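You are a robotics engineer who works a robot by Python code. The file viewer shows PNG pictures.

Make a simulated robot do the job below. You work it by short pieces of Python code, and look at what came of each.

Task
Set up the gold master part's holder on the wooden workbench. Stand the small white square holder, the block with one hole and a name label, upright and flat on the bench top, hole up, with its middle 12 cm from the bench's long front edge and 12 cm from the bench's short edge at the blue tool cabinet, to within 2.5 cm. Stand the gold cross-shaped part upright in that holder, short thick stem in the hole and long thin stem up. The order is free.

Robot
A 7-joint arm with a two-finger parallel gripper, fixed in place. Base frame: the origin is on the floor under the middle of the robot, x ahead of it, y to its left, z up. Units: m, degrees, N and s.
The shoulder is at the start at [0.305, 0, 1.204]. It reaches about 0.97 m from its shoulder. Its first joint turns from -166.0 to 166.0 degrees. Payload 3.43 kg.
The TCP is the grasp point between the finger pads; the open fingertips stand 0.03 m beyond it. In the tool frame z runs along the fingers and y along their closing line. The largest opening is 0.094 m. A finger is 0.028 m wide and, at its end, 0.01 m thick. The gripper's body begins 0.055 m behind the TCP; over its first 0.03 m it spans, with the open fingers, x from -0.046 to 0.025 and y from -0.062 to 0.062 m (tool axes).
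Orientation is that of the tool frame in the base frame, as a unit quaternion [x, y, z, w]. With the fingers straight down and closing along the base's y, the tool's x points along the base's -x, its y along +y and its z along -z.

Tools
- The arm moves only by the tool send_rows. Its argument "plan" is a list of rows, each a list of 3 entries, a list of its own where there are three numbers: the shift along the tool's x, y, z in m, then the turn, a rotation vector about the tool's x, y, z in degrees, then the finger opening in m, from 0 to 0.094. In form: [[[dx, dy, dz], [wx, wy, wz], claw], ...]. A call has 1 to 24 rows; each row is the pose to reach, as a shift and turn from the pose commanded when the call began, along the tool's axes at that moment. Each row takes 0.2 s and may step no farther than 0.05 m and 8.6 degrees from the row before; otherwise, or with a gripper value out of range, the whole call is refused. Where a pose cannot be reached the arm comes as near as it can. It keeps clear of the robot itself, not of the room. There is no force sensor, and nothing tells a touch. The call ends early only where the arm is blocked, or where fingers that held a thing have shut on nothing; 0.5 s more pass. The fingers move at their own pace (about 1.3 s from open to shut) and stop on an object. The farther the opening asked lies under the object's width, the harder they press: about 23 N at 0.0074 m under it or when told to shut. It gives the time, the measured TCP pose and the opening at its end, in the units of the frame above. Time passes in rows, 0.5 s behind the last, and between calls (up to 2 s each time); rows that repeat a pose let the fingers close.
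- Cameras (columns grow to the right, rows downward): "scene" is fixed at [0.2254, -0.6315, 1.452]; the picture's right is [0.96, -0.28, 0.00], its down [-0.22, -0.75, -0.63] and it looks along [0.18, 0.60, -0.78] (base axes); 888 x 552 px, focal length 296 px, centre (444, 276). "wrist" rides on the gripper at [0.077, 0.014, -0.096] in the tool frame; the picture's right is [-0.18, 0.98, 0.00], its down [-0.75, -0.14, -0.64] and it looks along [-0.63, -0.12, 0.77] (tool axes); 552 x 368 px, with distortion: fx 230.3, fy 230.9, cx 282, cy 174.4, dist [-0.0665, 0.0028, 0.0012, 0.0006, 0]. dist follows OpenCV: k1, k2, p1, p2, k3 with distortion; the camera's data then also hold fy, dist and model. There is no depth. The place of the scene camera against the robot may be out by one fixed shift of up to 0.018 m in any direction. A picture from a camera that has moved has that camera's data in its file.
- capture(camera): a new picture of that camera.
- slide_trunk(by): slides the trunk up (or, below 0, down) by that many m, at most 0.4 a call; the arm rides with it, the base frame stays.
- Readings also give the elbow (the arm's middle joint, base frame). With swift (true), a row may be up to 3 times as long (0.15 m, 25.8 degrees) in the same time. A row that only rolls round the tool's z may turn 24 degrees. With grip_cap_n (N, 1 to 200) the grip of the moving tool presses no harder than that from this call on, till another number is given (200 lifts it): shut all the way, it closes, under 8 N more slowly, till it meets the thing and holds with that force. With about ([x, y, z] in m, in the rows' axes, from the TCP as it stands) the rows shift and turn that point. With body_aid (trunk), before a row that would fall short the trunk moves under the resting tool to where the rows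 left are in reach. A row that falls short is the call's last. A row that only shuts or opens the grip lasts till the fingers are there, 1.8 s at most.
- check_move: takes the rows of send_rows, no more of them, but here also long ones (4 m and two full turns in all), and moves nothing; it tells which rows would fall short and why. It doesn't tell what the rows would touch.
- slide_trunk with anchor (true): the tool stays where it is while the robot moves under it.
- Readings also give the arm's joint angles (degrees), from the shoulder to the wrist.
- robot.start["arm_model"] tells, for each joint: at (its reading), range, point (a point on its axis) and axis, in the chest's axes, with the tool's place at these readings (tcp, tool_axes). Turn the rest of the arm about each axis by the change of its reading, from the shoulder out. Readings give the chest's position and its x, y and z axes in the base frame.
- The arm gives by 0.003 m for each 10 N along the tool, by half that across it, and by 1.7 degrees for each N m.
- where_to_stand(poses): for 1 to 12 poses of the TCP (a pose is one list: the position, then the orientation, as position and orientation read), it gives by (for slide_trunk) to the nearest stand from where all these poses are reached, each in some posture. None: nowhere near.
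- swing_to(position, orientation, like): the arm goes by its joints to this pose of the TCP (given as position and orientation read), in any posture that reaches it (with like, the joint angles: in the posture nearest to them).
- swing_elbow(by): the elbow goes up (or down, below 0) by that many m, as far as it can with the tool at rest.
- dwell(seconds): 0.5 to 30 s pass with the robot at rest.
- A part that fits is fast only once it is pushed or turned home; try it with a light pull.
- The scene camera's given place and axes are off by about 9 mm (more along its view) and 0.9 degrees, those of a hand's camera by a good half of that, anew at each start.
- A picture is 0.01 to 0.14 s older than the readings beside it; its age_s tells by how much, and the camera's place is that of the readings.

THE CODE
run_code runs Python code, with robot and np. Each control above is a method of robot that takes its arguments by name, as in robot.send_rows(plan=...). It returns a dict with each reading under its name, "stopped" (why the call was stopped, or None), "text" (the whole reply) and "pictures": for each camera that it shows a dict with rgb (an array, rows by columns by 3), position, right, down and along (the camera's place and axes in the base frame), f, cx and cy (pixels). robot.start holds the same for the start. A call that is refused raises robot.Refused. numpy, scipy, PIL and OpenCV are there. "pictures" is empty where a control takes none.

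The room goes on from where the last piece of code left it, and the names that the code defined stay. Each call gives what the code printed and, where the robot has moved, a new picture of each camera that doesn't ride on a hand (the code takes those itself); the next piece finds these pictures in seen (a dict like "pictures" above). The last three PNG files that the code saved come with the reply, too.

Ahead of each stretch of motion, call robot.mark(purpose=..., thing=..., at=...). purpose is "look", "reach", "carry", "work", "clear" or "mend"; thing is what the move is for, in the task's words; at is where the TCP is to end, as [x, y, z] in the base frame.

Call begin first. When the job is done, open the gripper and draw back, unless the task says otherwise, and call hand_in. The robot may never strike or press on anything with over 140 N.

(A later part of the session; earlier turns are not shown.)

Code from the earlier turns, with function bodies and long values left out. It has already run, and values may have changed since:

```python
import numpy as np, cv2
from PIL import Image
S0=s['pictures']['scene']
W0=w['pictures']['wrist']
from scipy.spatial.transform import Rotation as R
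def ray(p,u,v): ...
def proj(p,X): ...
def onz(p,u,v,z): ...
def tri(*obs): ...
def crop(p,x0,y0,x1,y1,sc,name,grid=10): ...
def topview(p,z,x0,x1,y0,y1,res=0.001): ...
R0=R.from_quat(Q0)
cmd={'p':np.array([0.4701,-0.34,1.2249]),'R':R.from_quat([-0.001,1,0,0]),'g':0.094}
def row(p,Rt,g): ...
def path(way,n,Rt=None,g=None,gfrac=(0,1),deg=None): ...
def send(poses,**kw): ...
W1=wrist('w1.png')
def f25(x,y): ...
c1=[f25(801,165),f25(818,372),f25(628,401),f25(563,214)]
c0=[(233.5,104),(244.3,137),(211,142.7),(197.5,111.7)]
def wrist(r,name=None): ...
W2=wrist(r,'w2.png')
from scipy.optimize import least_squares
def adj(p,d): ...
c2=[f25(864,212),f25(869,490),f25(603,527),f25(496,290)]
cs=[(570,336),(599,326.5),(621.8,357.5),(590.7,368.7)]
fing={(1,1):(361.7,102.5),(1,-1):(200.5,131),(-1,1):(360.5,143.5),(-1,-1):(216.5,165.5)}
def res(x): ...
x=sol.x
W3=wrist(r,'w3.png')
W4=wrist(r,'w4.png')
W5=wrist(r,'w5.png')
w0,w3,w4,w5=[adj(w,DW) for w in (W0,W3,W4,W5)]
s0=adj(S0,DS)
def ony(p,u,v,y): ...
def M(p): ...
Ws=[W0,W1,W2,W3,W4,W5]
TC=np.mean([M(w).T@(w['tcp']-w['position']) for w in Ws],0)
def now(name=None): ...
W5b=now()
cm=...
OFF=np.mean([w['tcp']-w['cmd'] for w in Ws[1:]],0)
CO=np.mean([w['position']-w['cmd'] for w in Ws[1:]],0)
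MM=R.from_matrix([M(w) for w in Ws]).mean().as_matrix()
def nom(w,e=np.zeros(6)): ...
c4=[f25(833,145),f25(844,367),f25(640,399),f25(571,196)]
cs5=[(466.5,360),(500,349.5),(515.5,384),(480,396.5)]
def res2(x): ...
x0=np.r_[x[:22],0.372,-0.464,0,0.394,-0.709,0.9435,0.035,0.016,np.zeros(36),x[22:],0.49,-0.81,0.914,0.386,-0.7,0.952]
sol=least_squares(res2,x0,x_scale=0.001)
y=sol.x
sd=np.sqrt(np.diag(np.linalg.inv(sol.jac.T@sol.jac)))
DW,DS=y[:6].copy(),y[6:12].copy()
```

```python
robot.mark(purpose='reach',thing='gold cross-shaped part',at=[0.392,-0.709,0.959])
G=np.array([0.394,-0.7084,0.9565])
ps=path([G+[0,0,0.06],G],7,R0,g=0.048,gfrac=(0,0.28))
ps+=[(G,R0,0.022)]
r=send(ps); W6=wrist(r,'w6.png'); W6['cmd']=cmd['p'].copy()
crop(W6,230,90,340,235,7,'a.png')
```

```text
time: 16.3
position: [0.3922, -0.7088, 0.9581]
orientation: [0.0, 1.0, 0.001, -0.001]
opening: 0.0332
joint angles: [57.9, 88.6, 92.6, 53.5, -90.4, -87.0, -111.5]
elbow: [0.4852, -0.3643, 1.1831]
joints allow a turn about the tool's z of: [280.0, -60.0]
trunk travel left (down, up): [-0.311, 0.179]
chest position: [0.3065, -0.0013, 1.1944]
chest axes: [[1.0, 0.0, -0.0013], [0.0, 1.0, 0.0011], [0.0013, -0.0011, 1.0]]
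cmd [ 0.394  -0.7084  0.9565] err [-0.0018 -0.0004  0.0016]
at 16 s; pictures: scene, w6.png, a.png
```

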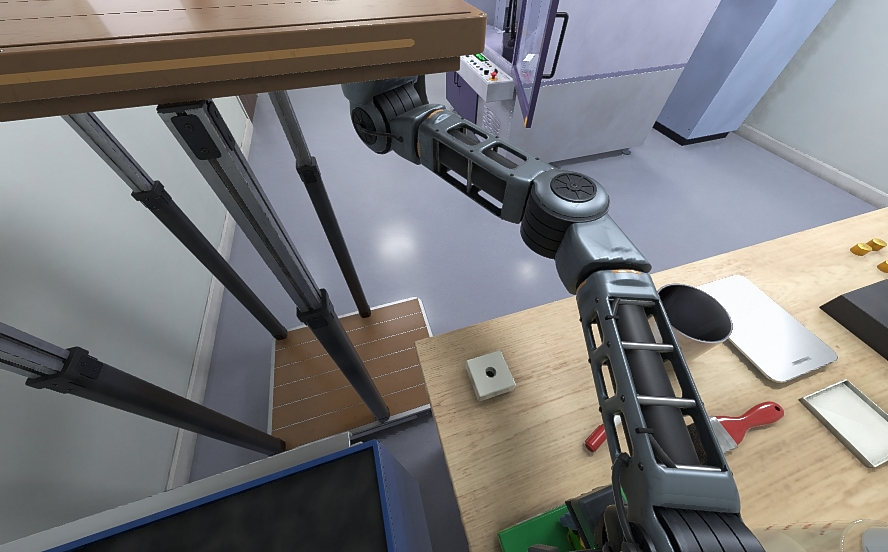

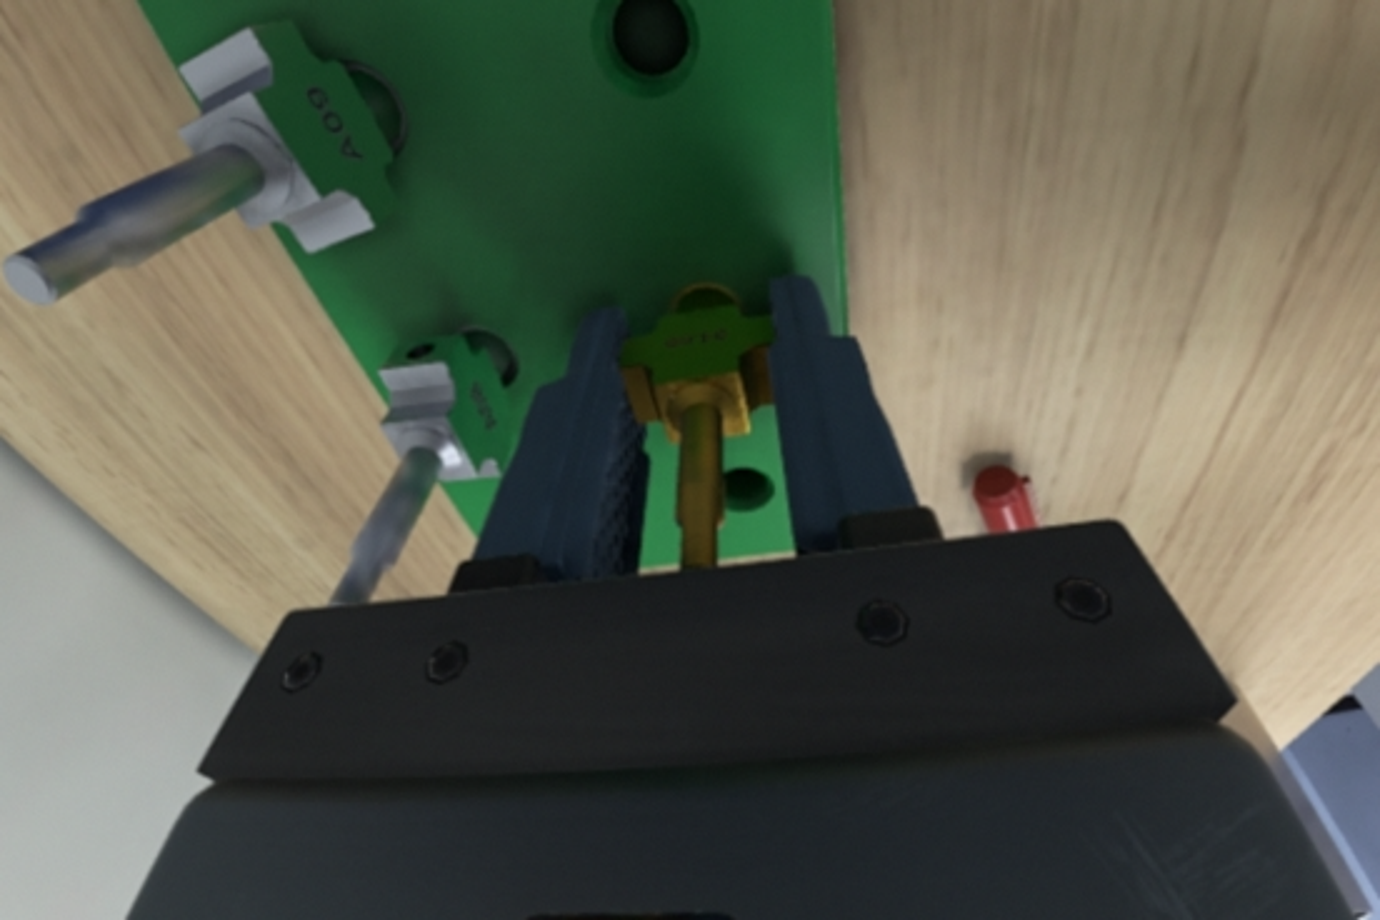

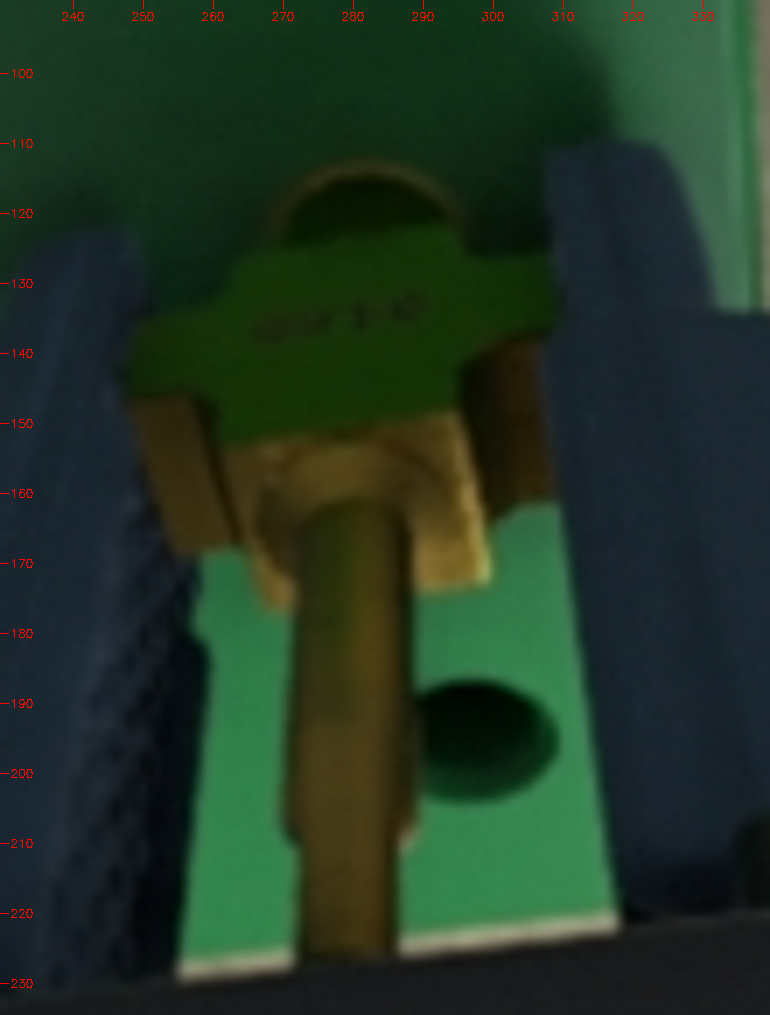

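```python
w6=adj(nom(W6),DW); w5=adj(nom(W5),DW); w4=adj(nom(W4),DW); w3=adj(nom(W3),DW); s0=adj(S0,DS)
T6=W6['cmd']+OFF
bt=[(295.3,148),(300,173),(267,177.3),(260.8,153.3)]
for z in (0.953,0.9555,0.958):
    P=np.array([onz(w6,*q,z) for q in bt]); print(z,P.mean(0)-T6,P[1]-P[0],P[0]-P[3],P[1]-P[2])
for q in [(247.7,146.5),(255,169),(249,136)]: print('arm -y',ony(w6,*q,T6[1]-0.0168)-T6)
print('corner',tri((w4,27.5,197),(w5,295,82),(w6,295.3,148)))
print('corner far',tri((w4,40.5,209),(w5,297.5,100),(w6,300,173)))
print('green hole',tri((w4,95,216.3),(w5,295,133.3),(w6,297,195.5)))
print('green hole2',tri((w4,*f25(18,312)),(w5,*f25(682,17)),(w6,*f25(645,38))))
print('holder',onz(w3,*f25(707,403),0.925)-W3['cmd']-OFF, onz(w4,*f25(720,290),0.925))
def bright(p,g=0.55):
    q=dict(p); q['rgb']=(255*(p['rgb']/255.)**g).astype(np.uint8); return q
crop(bright(W6),230,0,330,130,8,'a.png')
crop(bright(W3),0,195,90,280,10,'b.png')
crop(bright(W3,0.7),250,130,315,190,14,'c.png')
```

```text
0.953 [ 0.0012 -0.001  -0.0056] [0.0165 0.0001 0.    ] [0.0001 0.0177 0.    ] [0.0003 0.0184 0.    ]
0.9555 [-0.0006 -0.0007 -0.0031] [0.0161 0.0001 0.    ] [0.     0.0173 0.    ] [0.0003 0.0179 0.    ]
0.958 [-0.0025 -0.0003 -0.0006] [0.0157 0.0001 0.    ] [0.     0.0168 0.    ] [0.0003 0.0174 0.    ]
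arm -y [-0.009  -0.0168 -0.0109]
arm -y [ 0.0062 -0.0168 -0.0106]
arm -y [-0.0101 -0.0168 -0.0198]
corner (array([ 0.3842, -0.7002,  0.9551]), [0.0005, 0.0008, 0.0008])
corner far (array([ 0.3997, -0.7003,  0.9555]), [0.0003, 0.0006, 0.0006])
green hole (array([ 0.4534, -0.7083,  0.9182]), [0.0002, 0.0004, 0.0003])
green hole2 (array([ 0.3299, -0.7089,  0.9178]), [0.0005, 0.0005, 0.001])
holder [ 0.0029 -0.0004 -0.0099] [ 0.3708 -0.4659  0.925 ]
at 16 s; pictures: a.png, b.png, c.png
```

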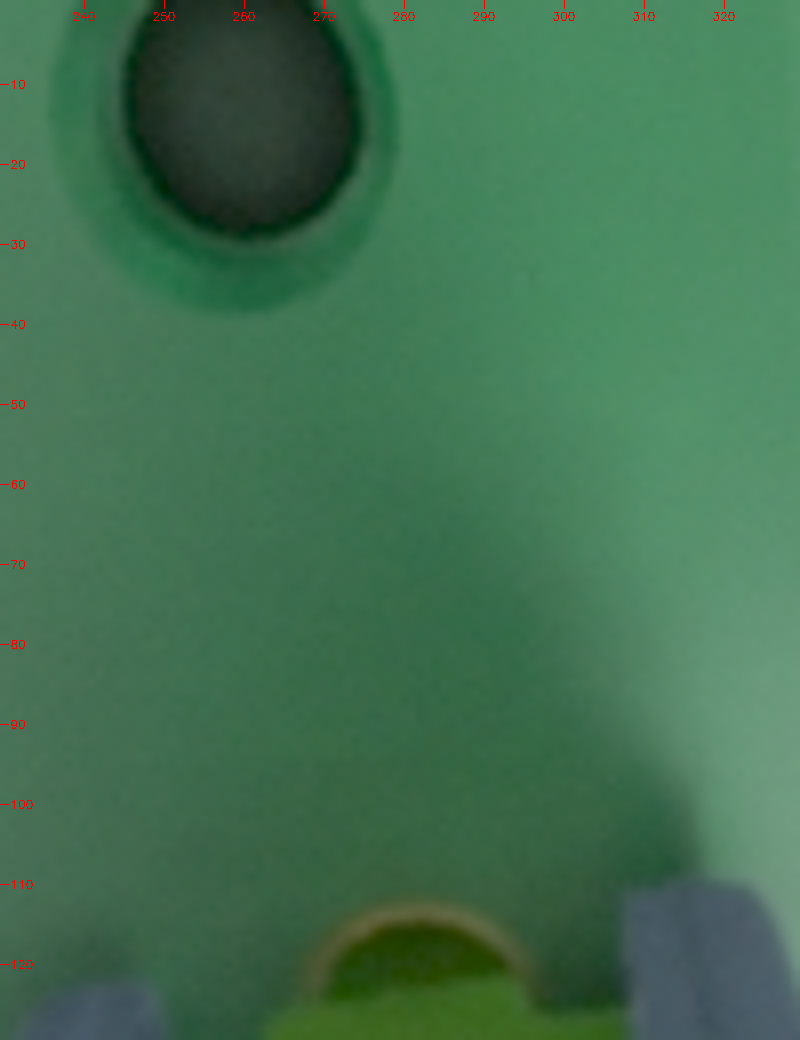

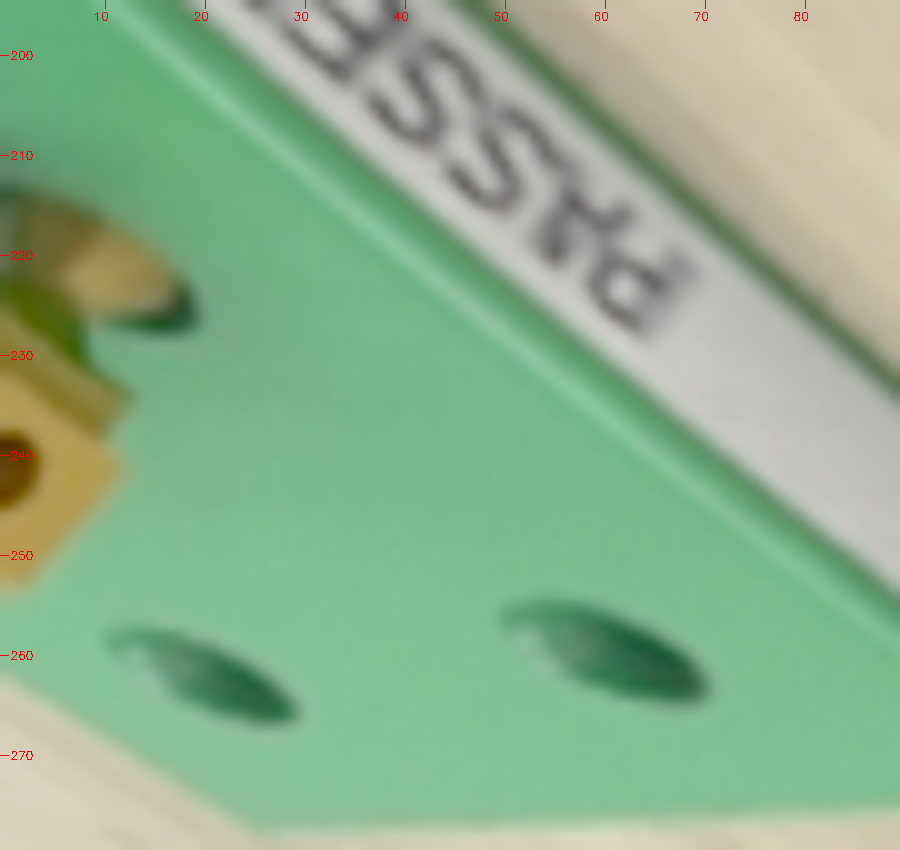

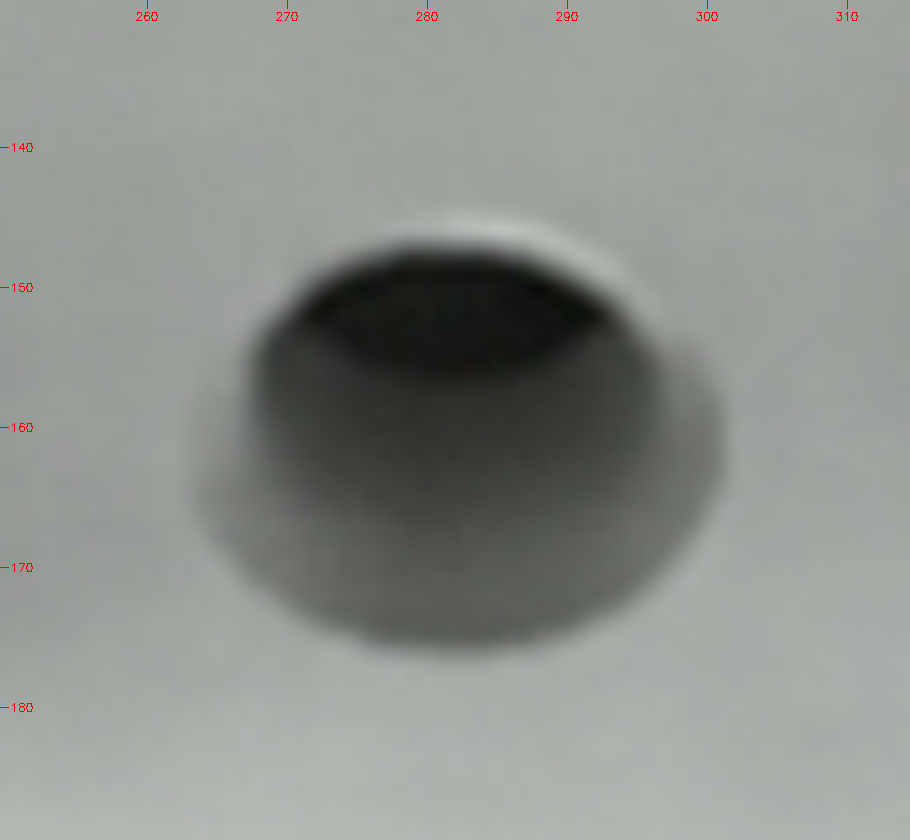

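```python
def onx(p,u,v,x):
    o,d=ray(p,u,v); return o+d*(x-o[0])/d[0]
print('hole rim',onz(w3,282,176.3,0.925),onz(w3,283,144.3,0.925),onz(w3,262.7,162,0.925),onz(w3,301.7,160,0.925))
print('hole bottom',onx(w3,282,156.5,0.3692+0.0082))
robot.mark(purpose='carry',thing='gold cross-shaped part',at=[0.370,-0.466,0.967])
p0=cmd['p'].copy(); Hv=np.array([0.3722,-0.465,0.995])
ps=path([p0+[0,0,0.03],p0+[0,0,0.055],p0+[0,0,0.075],(p0+Hv)/2+[0,0,0.065],Hv+[0,0,0.04],Hv+[0,0,0.02],Hv],17,R0)
for q in ps: print(q[0])
r=send(ps); W7=wrist(r,'w7.png'); W7['cmd']=cmd['p'].copy()
crop(bright(W7,0.75),215,50,345,190,7,'a.png')
```

```text
hole rim [ 0.38   -0.4689  0.925 ] [ 0.3588 -0.4644  0.925 ] [ 0.368  -0.4774  0.925 ] [ 0.3706 -0.4562  0.925 ]
hole bottom [ 0.3774 -0.4684  0.9092]
[ 0.394  -0.7084  0.9594]
[ 0.394  -0.7084  0.9678]
[ 0.394  -0.7084  0.9817]
[ 0.394  -0.7084  1.0004]
[ 0.3937 -0.7047  1.0223]
[ 0.3915 -0.6803  1.0313]
[ 0.3889 -0.6518  1.035 ]
[ 0.3862 -0.6215  1.0371]
[ 0.3835 -0.5907  1.0382]
[ 0.3807 -0.5603  1.0383]
[ 0.3782 -0.5315  1.0373]
[ 0.3758 -0.5054  1.0349]
[ 0.3738 -0.4831  1.0303]
[ 0.3725 -0.4683  1.0197]
[ 0.3722 -0.4652  1.0063]
[ 0.3722 -0.465   0.9979]
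[ 0.3722 -0.465   0.995 ]
time: 20.2
position: [0.3701, -0.4659, 0.9967]
orientation: [0.0, 1.0, 0.001, -0.001]
opening: 0.0332
joint angles: [28.8, 92.3, 90.4, 116.2, -91.8, -88.5, -144.9]
elbow: [0.6382, -0.2293, 1.2094]
joints allow a turn about the tool's z of: [310.0, -30.0]
trunk travel left (down, up): [-0.311, 0.179]
chest position: [0.3074, -0.0003, 1.1944]
chest axes: [[1.0, 0.0, -0.0014], [0.0, 1.0, 0.0007], [0.0014, -0.0007, 1.0]]
cmd [ 0.3722 -0.465   0.995 ] err [-0.0021 -0.0009  0.0017]
at 20 s; pictures: scene, w7.png, a.png
```

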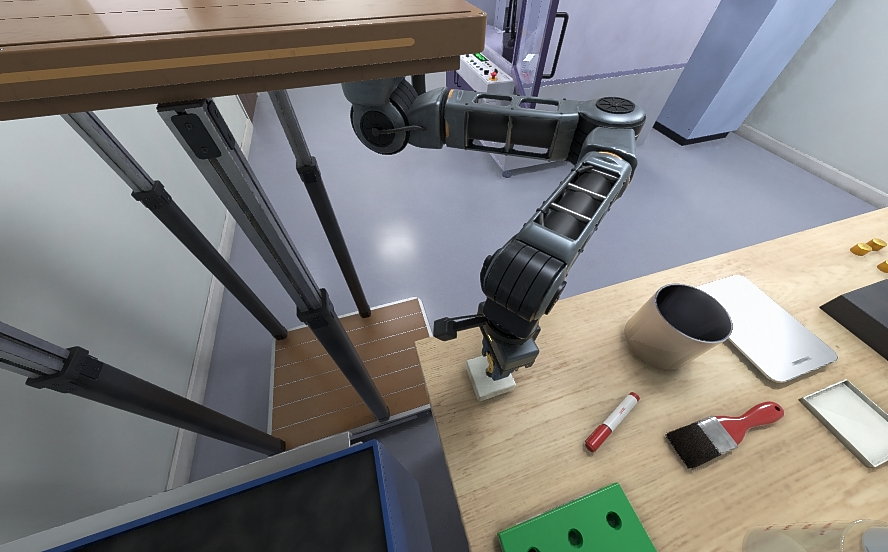

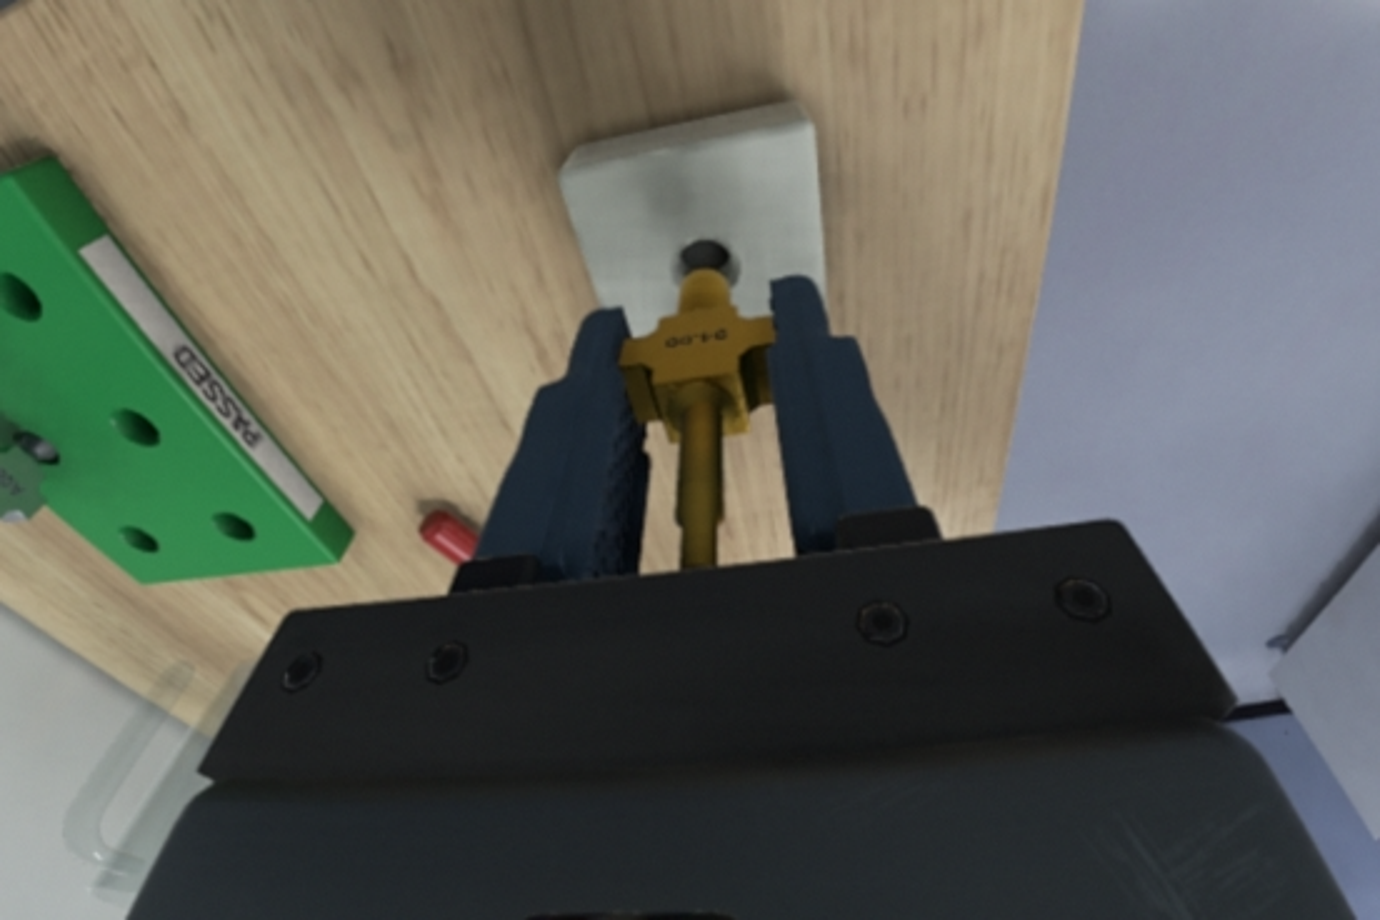

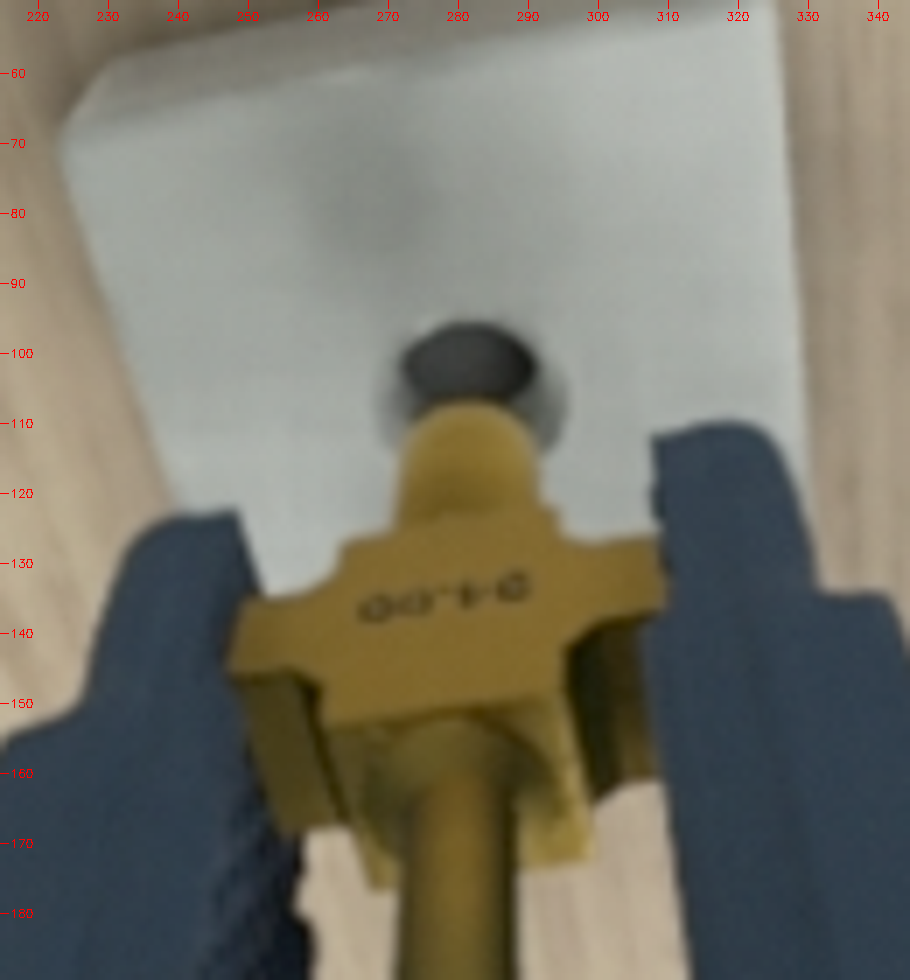

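```python
w7=adj(nom(W7),DW); T7=W7['cmd']+OFF
Hh=onz(w7,282,107,0.925); print('hole',Hh,Hh-T7)
print('corners',onz(w7,223,70,0.925),onz(w7,*f25(815,124),0.925))
for z in (-0.005,-0.0031,-0.001):
    P=np.array([onz(w7,*q,T7[2]+z) for q in [(295.3,148.5),(299.7,172.5),(267.3,177),(260.8,153.5)]]); print(z,P.mean(0)-T7)
ax=T7[0]-0.0006
a,b=onx(w7,271,120,ax),onx(w7,292,117,ax); print('stem width',a-T7,b-T7,np.linalg.norm(a-b))
for rr in (0.006,0.0065,0.007): print('stem bottom',rr,onx(w7,282,106.5,ax-rr)-T7)
print('body bottom',onx(w7,294,122,ax-0.008)-T7,onx(w7,263.5,127,ax-0.008)-T7)
print('green mid hole',onz(w7,*f25(133,427),0.918))
im=crop(bright(W7,0.75),250,80,315,145,14,'a.png')
th=np.linspace(0,2*np.pi,60)
def circ(c,rad,col):
    uv=proj(w7,np.array(c)+rad*np.stack([np.cos(th),np.sin(th),0*th],1)); cv2.polylines(im,[((uv-[250,80]+.5)*14).astype(np.int32)],False,col,1)
circ([ax,T7[1]-0.0007,0.925],0.0106,(255,0,0)); circ([ax,T7[1]-0.0007,0.909],0.008,(0,255,0)); circ([ax,T7[1]-0.0007,T7[2]-0.056],0.007,(0,0,255))
Image.fromarray(im).save('a.png')
crop(seen['scene'],455,335,535,410,12,'b.png')
```

```text
hole [ 0.3697 -0.4657  0.925 ] [-0.0008  0.     -0.0721]
corners [ 0.3359 -0.5002  0.925 ] [ 0.3358 -0.4307  0.925 ]
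-0.005 [ 0.0007 -0.0009 -0.005 ]
-0.0031 [-0.0007 -0.0006 -0.0031]
-0.001 [-0.0022 -0.0003 -0.001 ]
stem width [-0.0006 -0.0077 -0.0542] [-0.0006  0.0069 -0.0532] 0.014651452468972355
stem bottom 0.006 [-0.0066  0.0011 -0.0594]
stem bottom 0.0065 [-0.0071  0.0012 -0.0583]
stem bottom 0.007 [-0.0076  0.0013 -0.0571]
body bottom [-0.0086  0.0085 -0.0301] [-0.0086 -0.0096 -0.0303]
green mid hole [ 0.3913 -0.7088  0.918 ]
at 20 s; pictures: a.png, b.png
```

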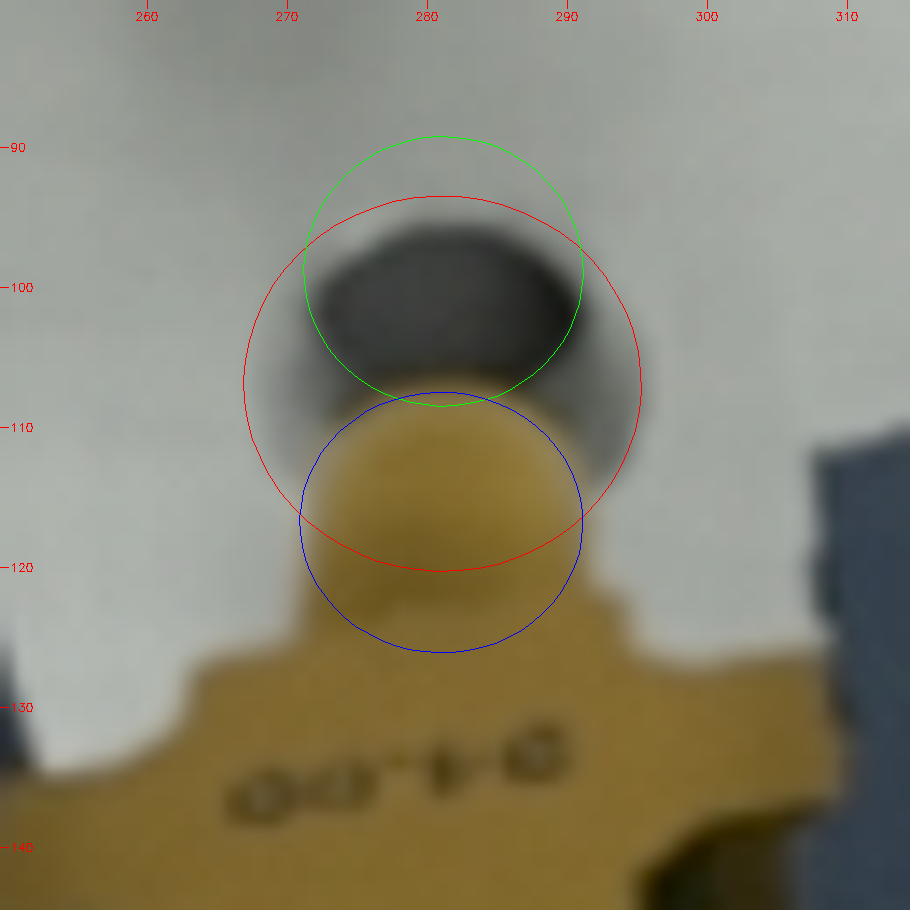

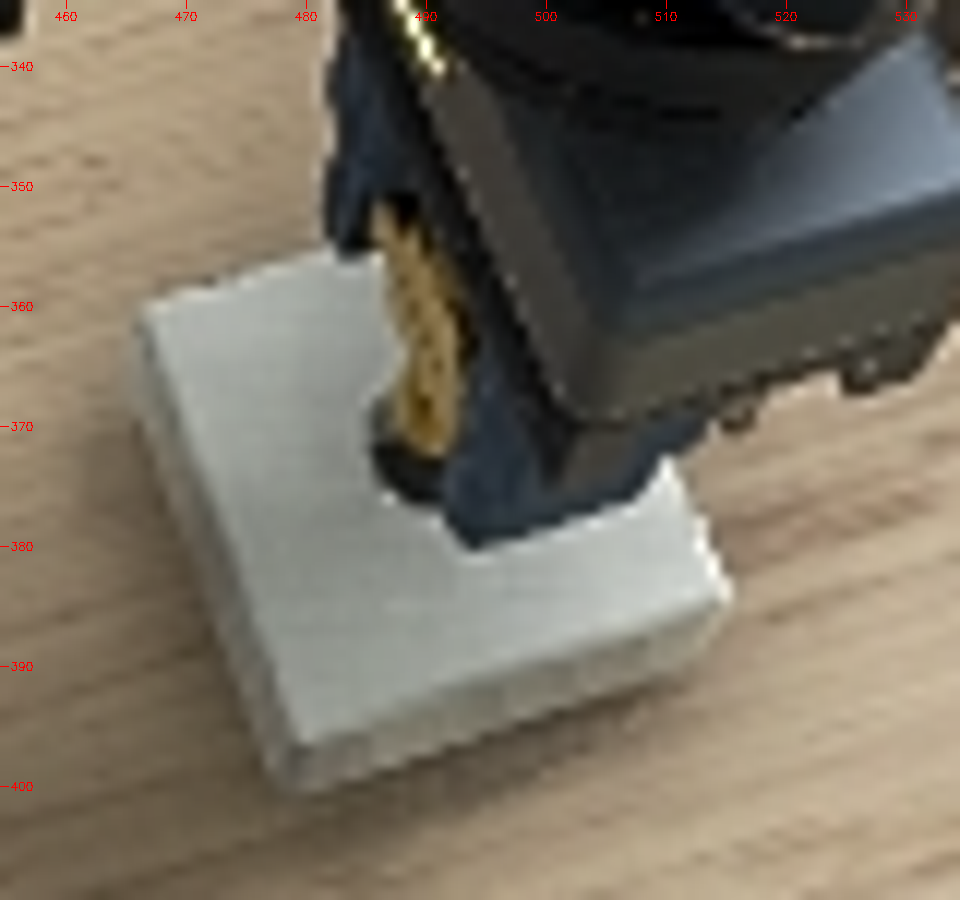

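```python
robot.mark(purpose='carry',thing='gold cross-shaped part',at=[0.370,-0.465,0.965])
In=np.array([0.3721,-0.4646,0.963])
r=send(path([In+[0,0,0.02],In],7,R0)); W8=wrist(r,'w8.png'); W8['cmd']=cmd['p'].copy()
crop(bright(W8,0.75),215,70,345,200,7,'a.png')
```

```text
time: 21.8
position: [0.3707, -0.4657, 0.9667]
orientation: [0.0, 1.0, 0.0, -0.002]
opening: 0.0332
joint angles: [28.6, 89.7, 93.2, 116.3, -88.3, -87.2, -145.0]
elbow: [0.6397, -0.2239, 1.1907]
joints allow a turn about the tool's z of: [310.0, -30.0]
trunk travel left (down, up): [-0.311, 0.179]
chest position: [0.3074, -0.0002, 1.1945]
chest axes: [[1.0, 0.0, -0.0013], [0.0, 1.0, 0.0006], [0.0013, -0.0006, 1.0]]
cmd [ 0.3721 -0.4646  0.963 ] err [-0.0014 -0.0011  0.0037]
at 22 s; pictures: scene, w8.png, a.png
```

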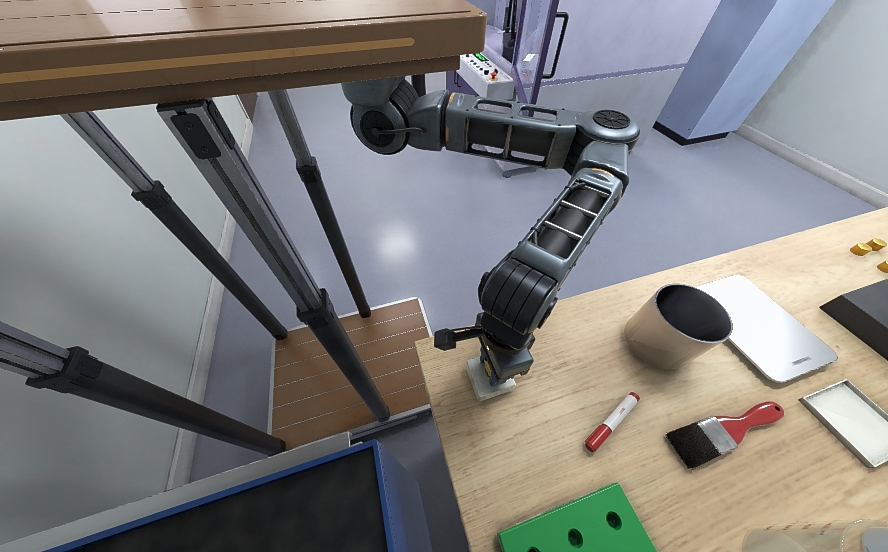

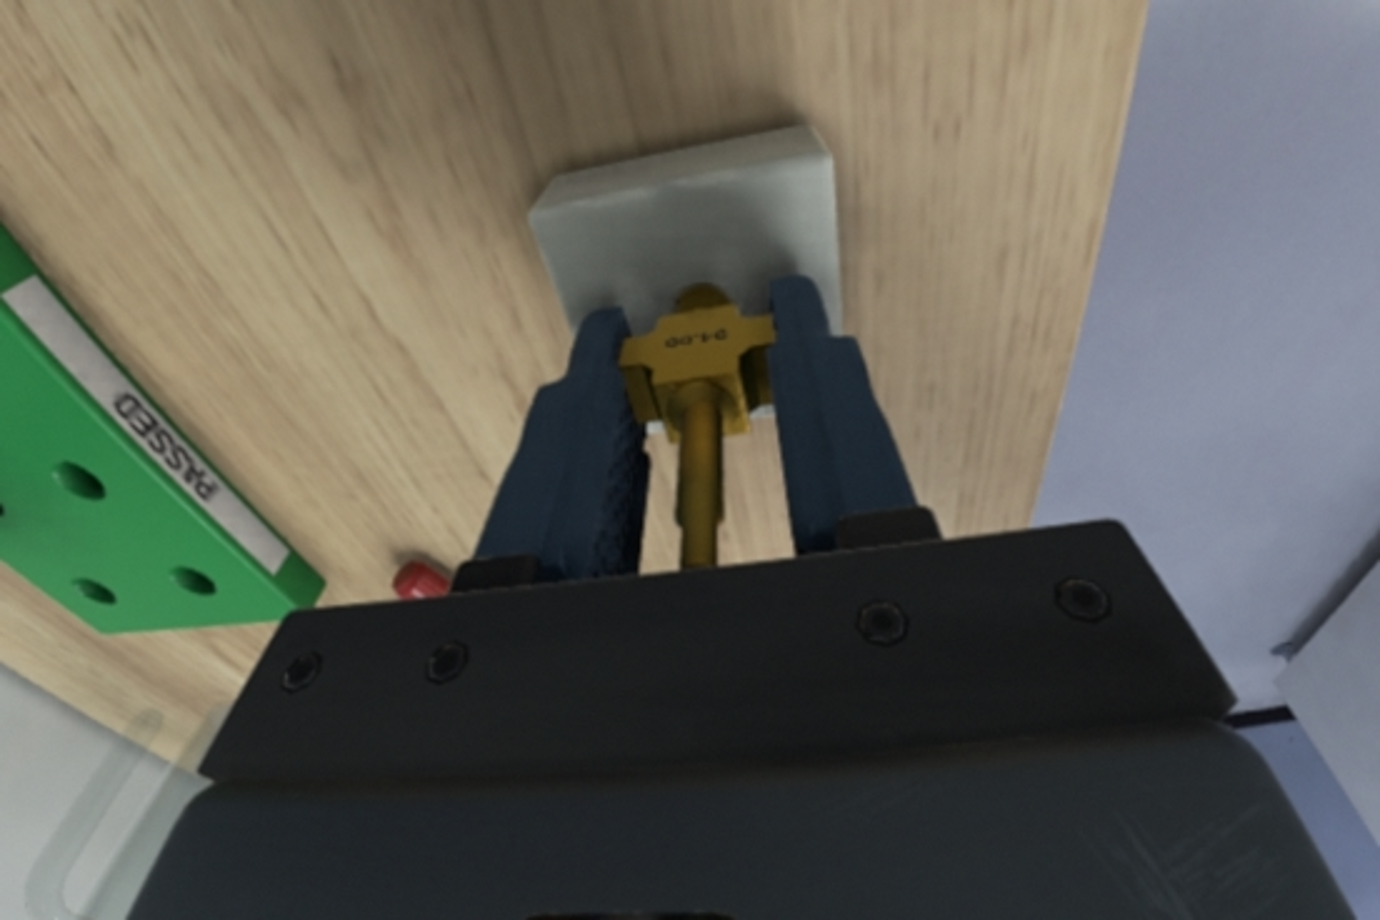

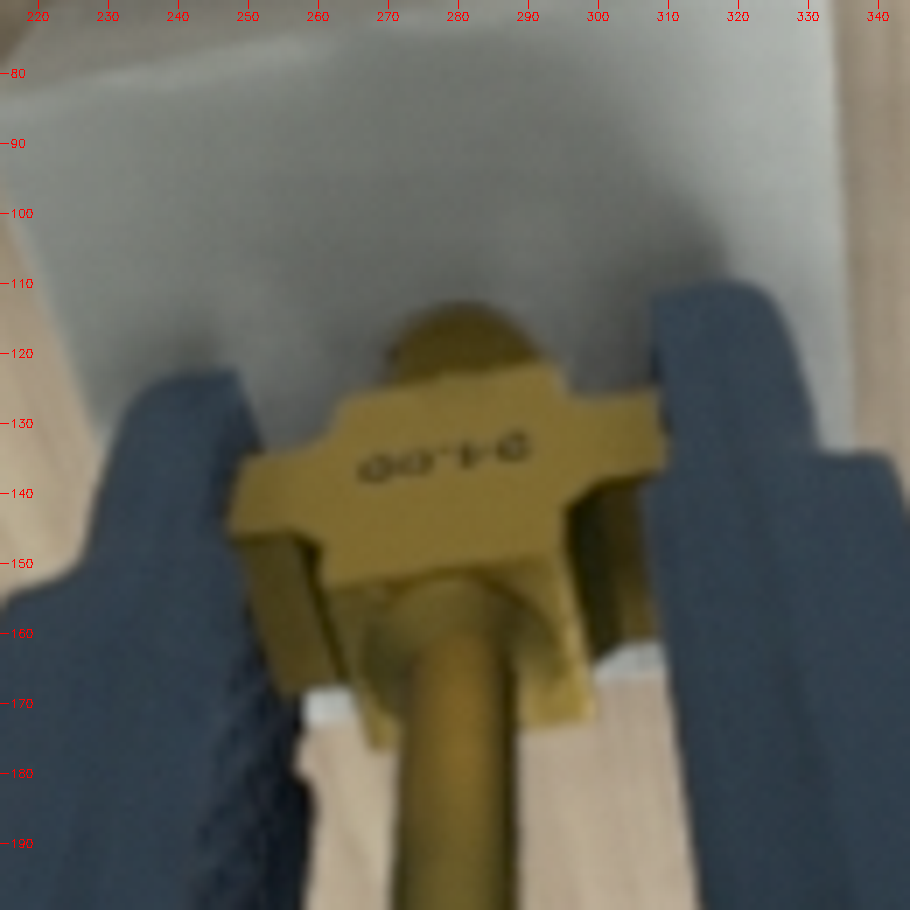

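```python
robot.mark(purpose='clear',thing='gold cross-shaped part',at=[0.370,-0.465,1.14])
p0=cmd['p'].copy()
up=path([p0+[0,0,0.1],p0+[0,0,0.175]],8,R0)
ps=[(p0,R0,0.055)]+[(p,Rr,min(0.094,0.055+0.008*(i+1))) for i,(p,Rr,g) in enumerate(up)]
r=send(ps); W9=wrist(r,'w9.png'); W9['cmd']=cmd['p'].copy()
S9=robot.capture(camera='scene')['pictures']['scene']
crop(S9,400,320,560,430,8,'a.png')
crop(bright(W9,0.8),240,15,330,110,10,'b.png')
```

```text
time: 24.6
position: [0.3701, -0.4654, 1.1394]
orientation: [0.0, 1.0, 0.0, -0.001]
opening: 0.0937
joint angles: [28.8, 102.4, 77.0, 111.9, -106.4, -97.0, -143.1]
elbow: [0.6284, -0.2238, 1.2897]
joints allow a turn about the tool's z of: [310.0, -30.0]
trunk travel left (down, up): [-0.311, 0.179]
chest position: [0.3074, -0.0003, 1.1946]
chest axes: [[1.0, 0.0, -0.0013], [0.0, 1.0, 0.0007], [0.0013, -0.0007, 1.0]]
cmd [ 0.3721 -0.4646  1.138 ] err [-0.002  -0.0008  0.0014]
at 25 s; pictures: scene, w9.png, a.png, b.png
```

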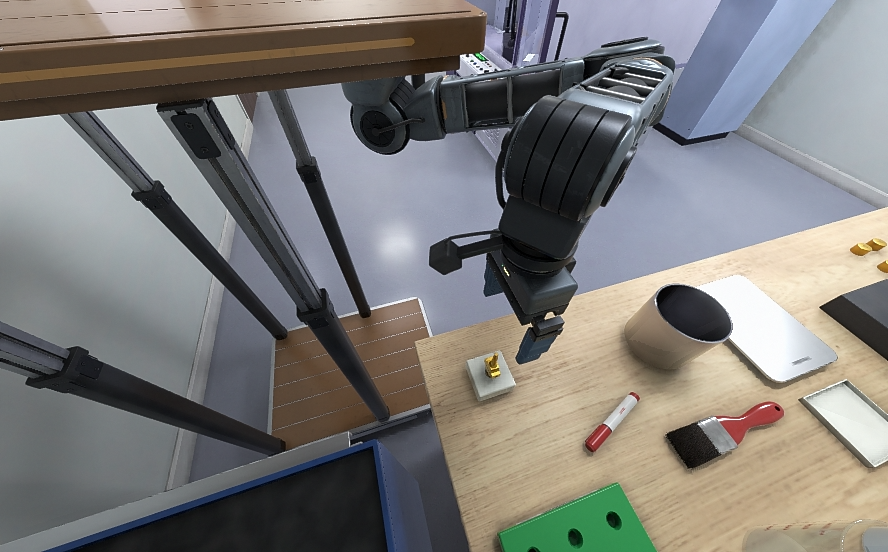

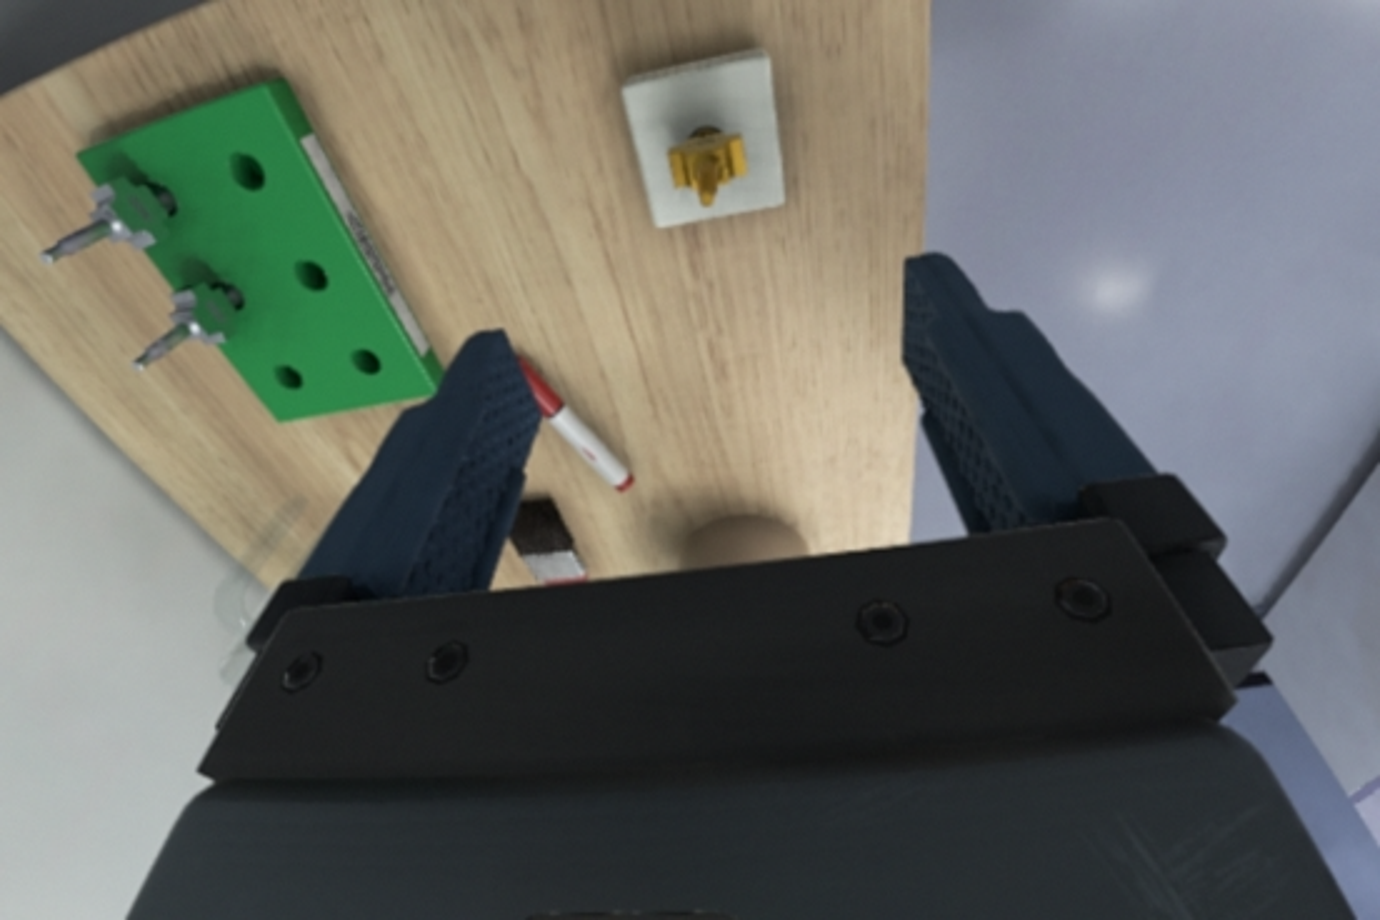

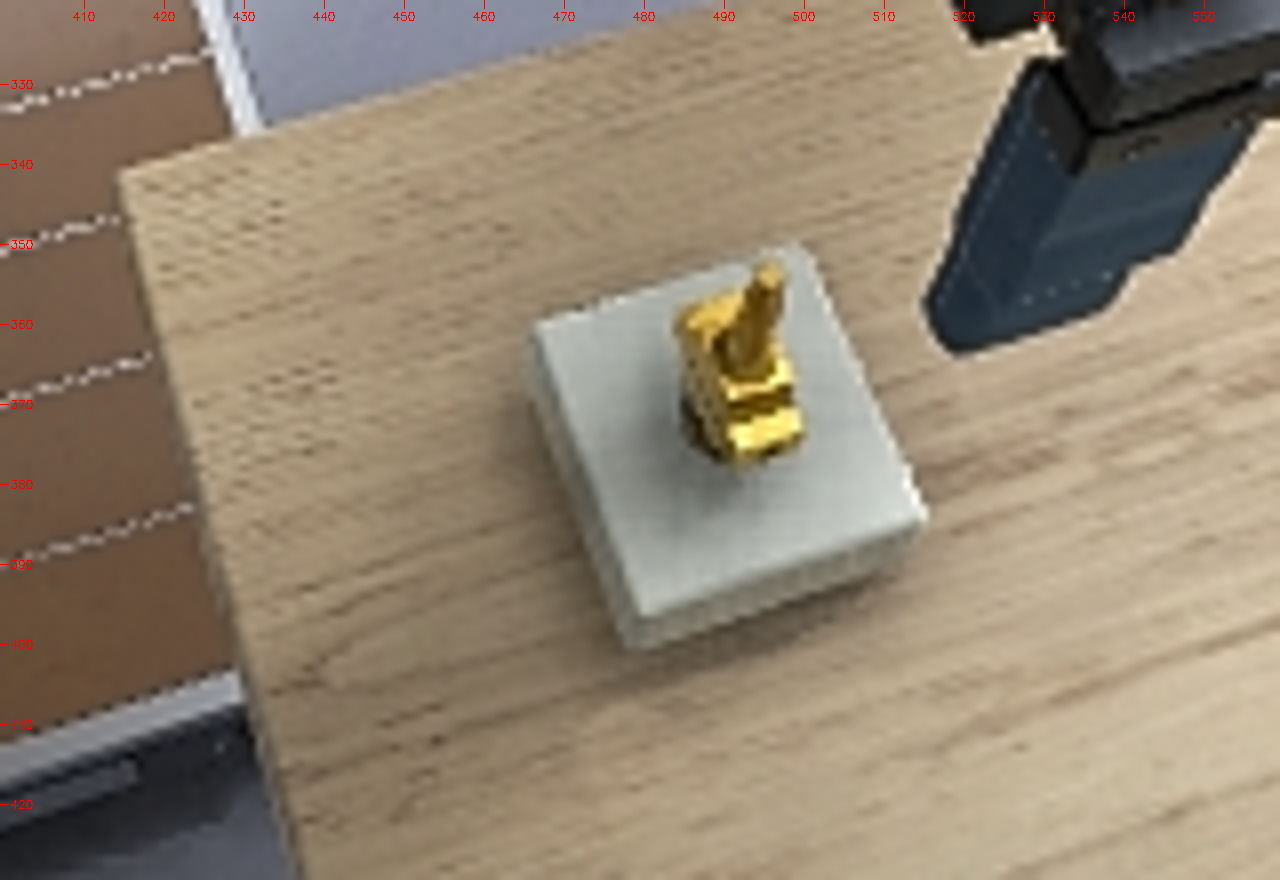

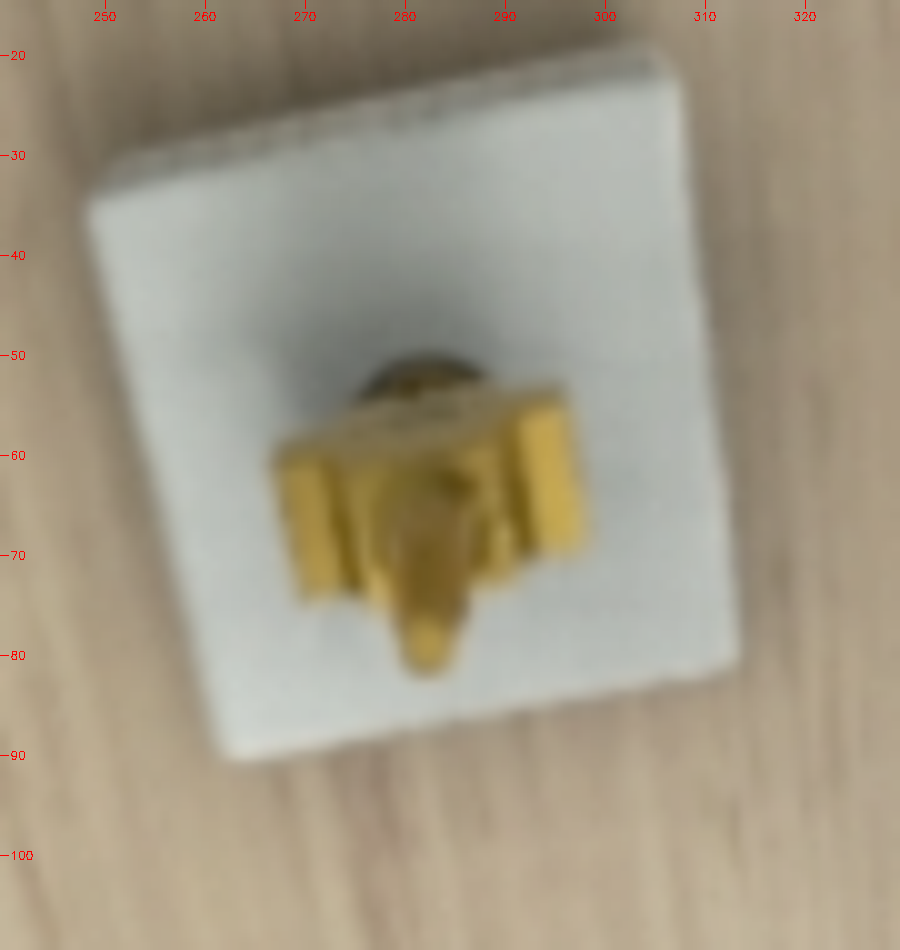

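```python
w9=adj(nom(W9),DW)
C=np.mean([onz(w9,*q,0.925) for q in [(307.7,22.3),(313.7,81),(262,91),(248,34.7)]],0); print('holder middle',C)
def dist(P,a,b):
    d=(b-a)[:2]; v=(P-a)[:2]; return abs(d[0]*v[1]-d[1]*v[0])/np.linalg.norm(d)
zb=0.896
print('wrist: front',dist(C,onz(w9,*f25(931,5),zb),onz(w9,*f25(910,535),zb)),'short',dist(C,onz(w9,*f25(3,95),zb),onz(w9,*f25(210,2),zb)))
Cs=np.mean([onz(s0,*q,0.925) for q in cs5],0); E=onz(s0,414.5,341.5,zb)
print('scene: front',dist(Cs,E,onz(s0,887,208,zb)),'short',dist(Cs,E,onz(s0,470,551,zb)))
tip,e=tri((w9,282.3,79),(s0,495.7,354)); print('tip',tip,e,'tilt',np.degrees(np.arctan2(np.linalg.norm((tip-C)[:2]),tip[2]-0.91)))
```

```text
holder middle [ 0.3692 -0.4642  0.925 ]
wrist: front 0.117079730242895 short 0.11628295501156112
scene: front 0.1150062530920816 short 0.11675607892405883
tip [ 0.3703 -0.4652  0.9989] [0.0003, 0.0003] tilt 0.9355566904543698
at 25 s; pictures: none, as the robot has not moved
```

Request:
hand_in()

```text
Handed in.
```

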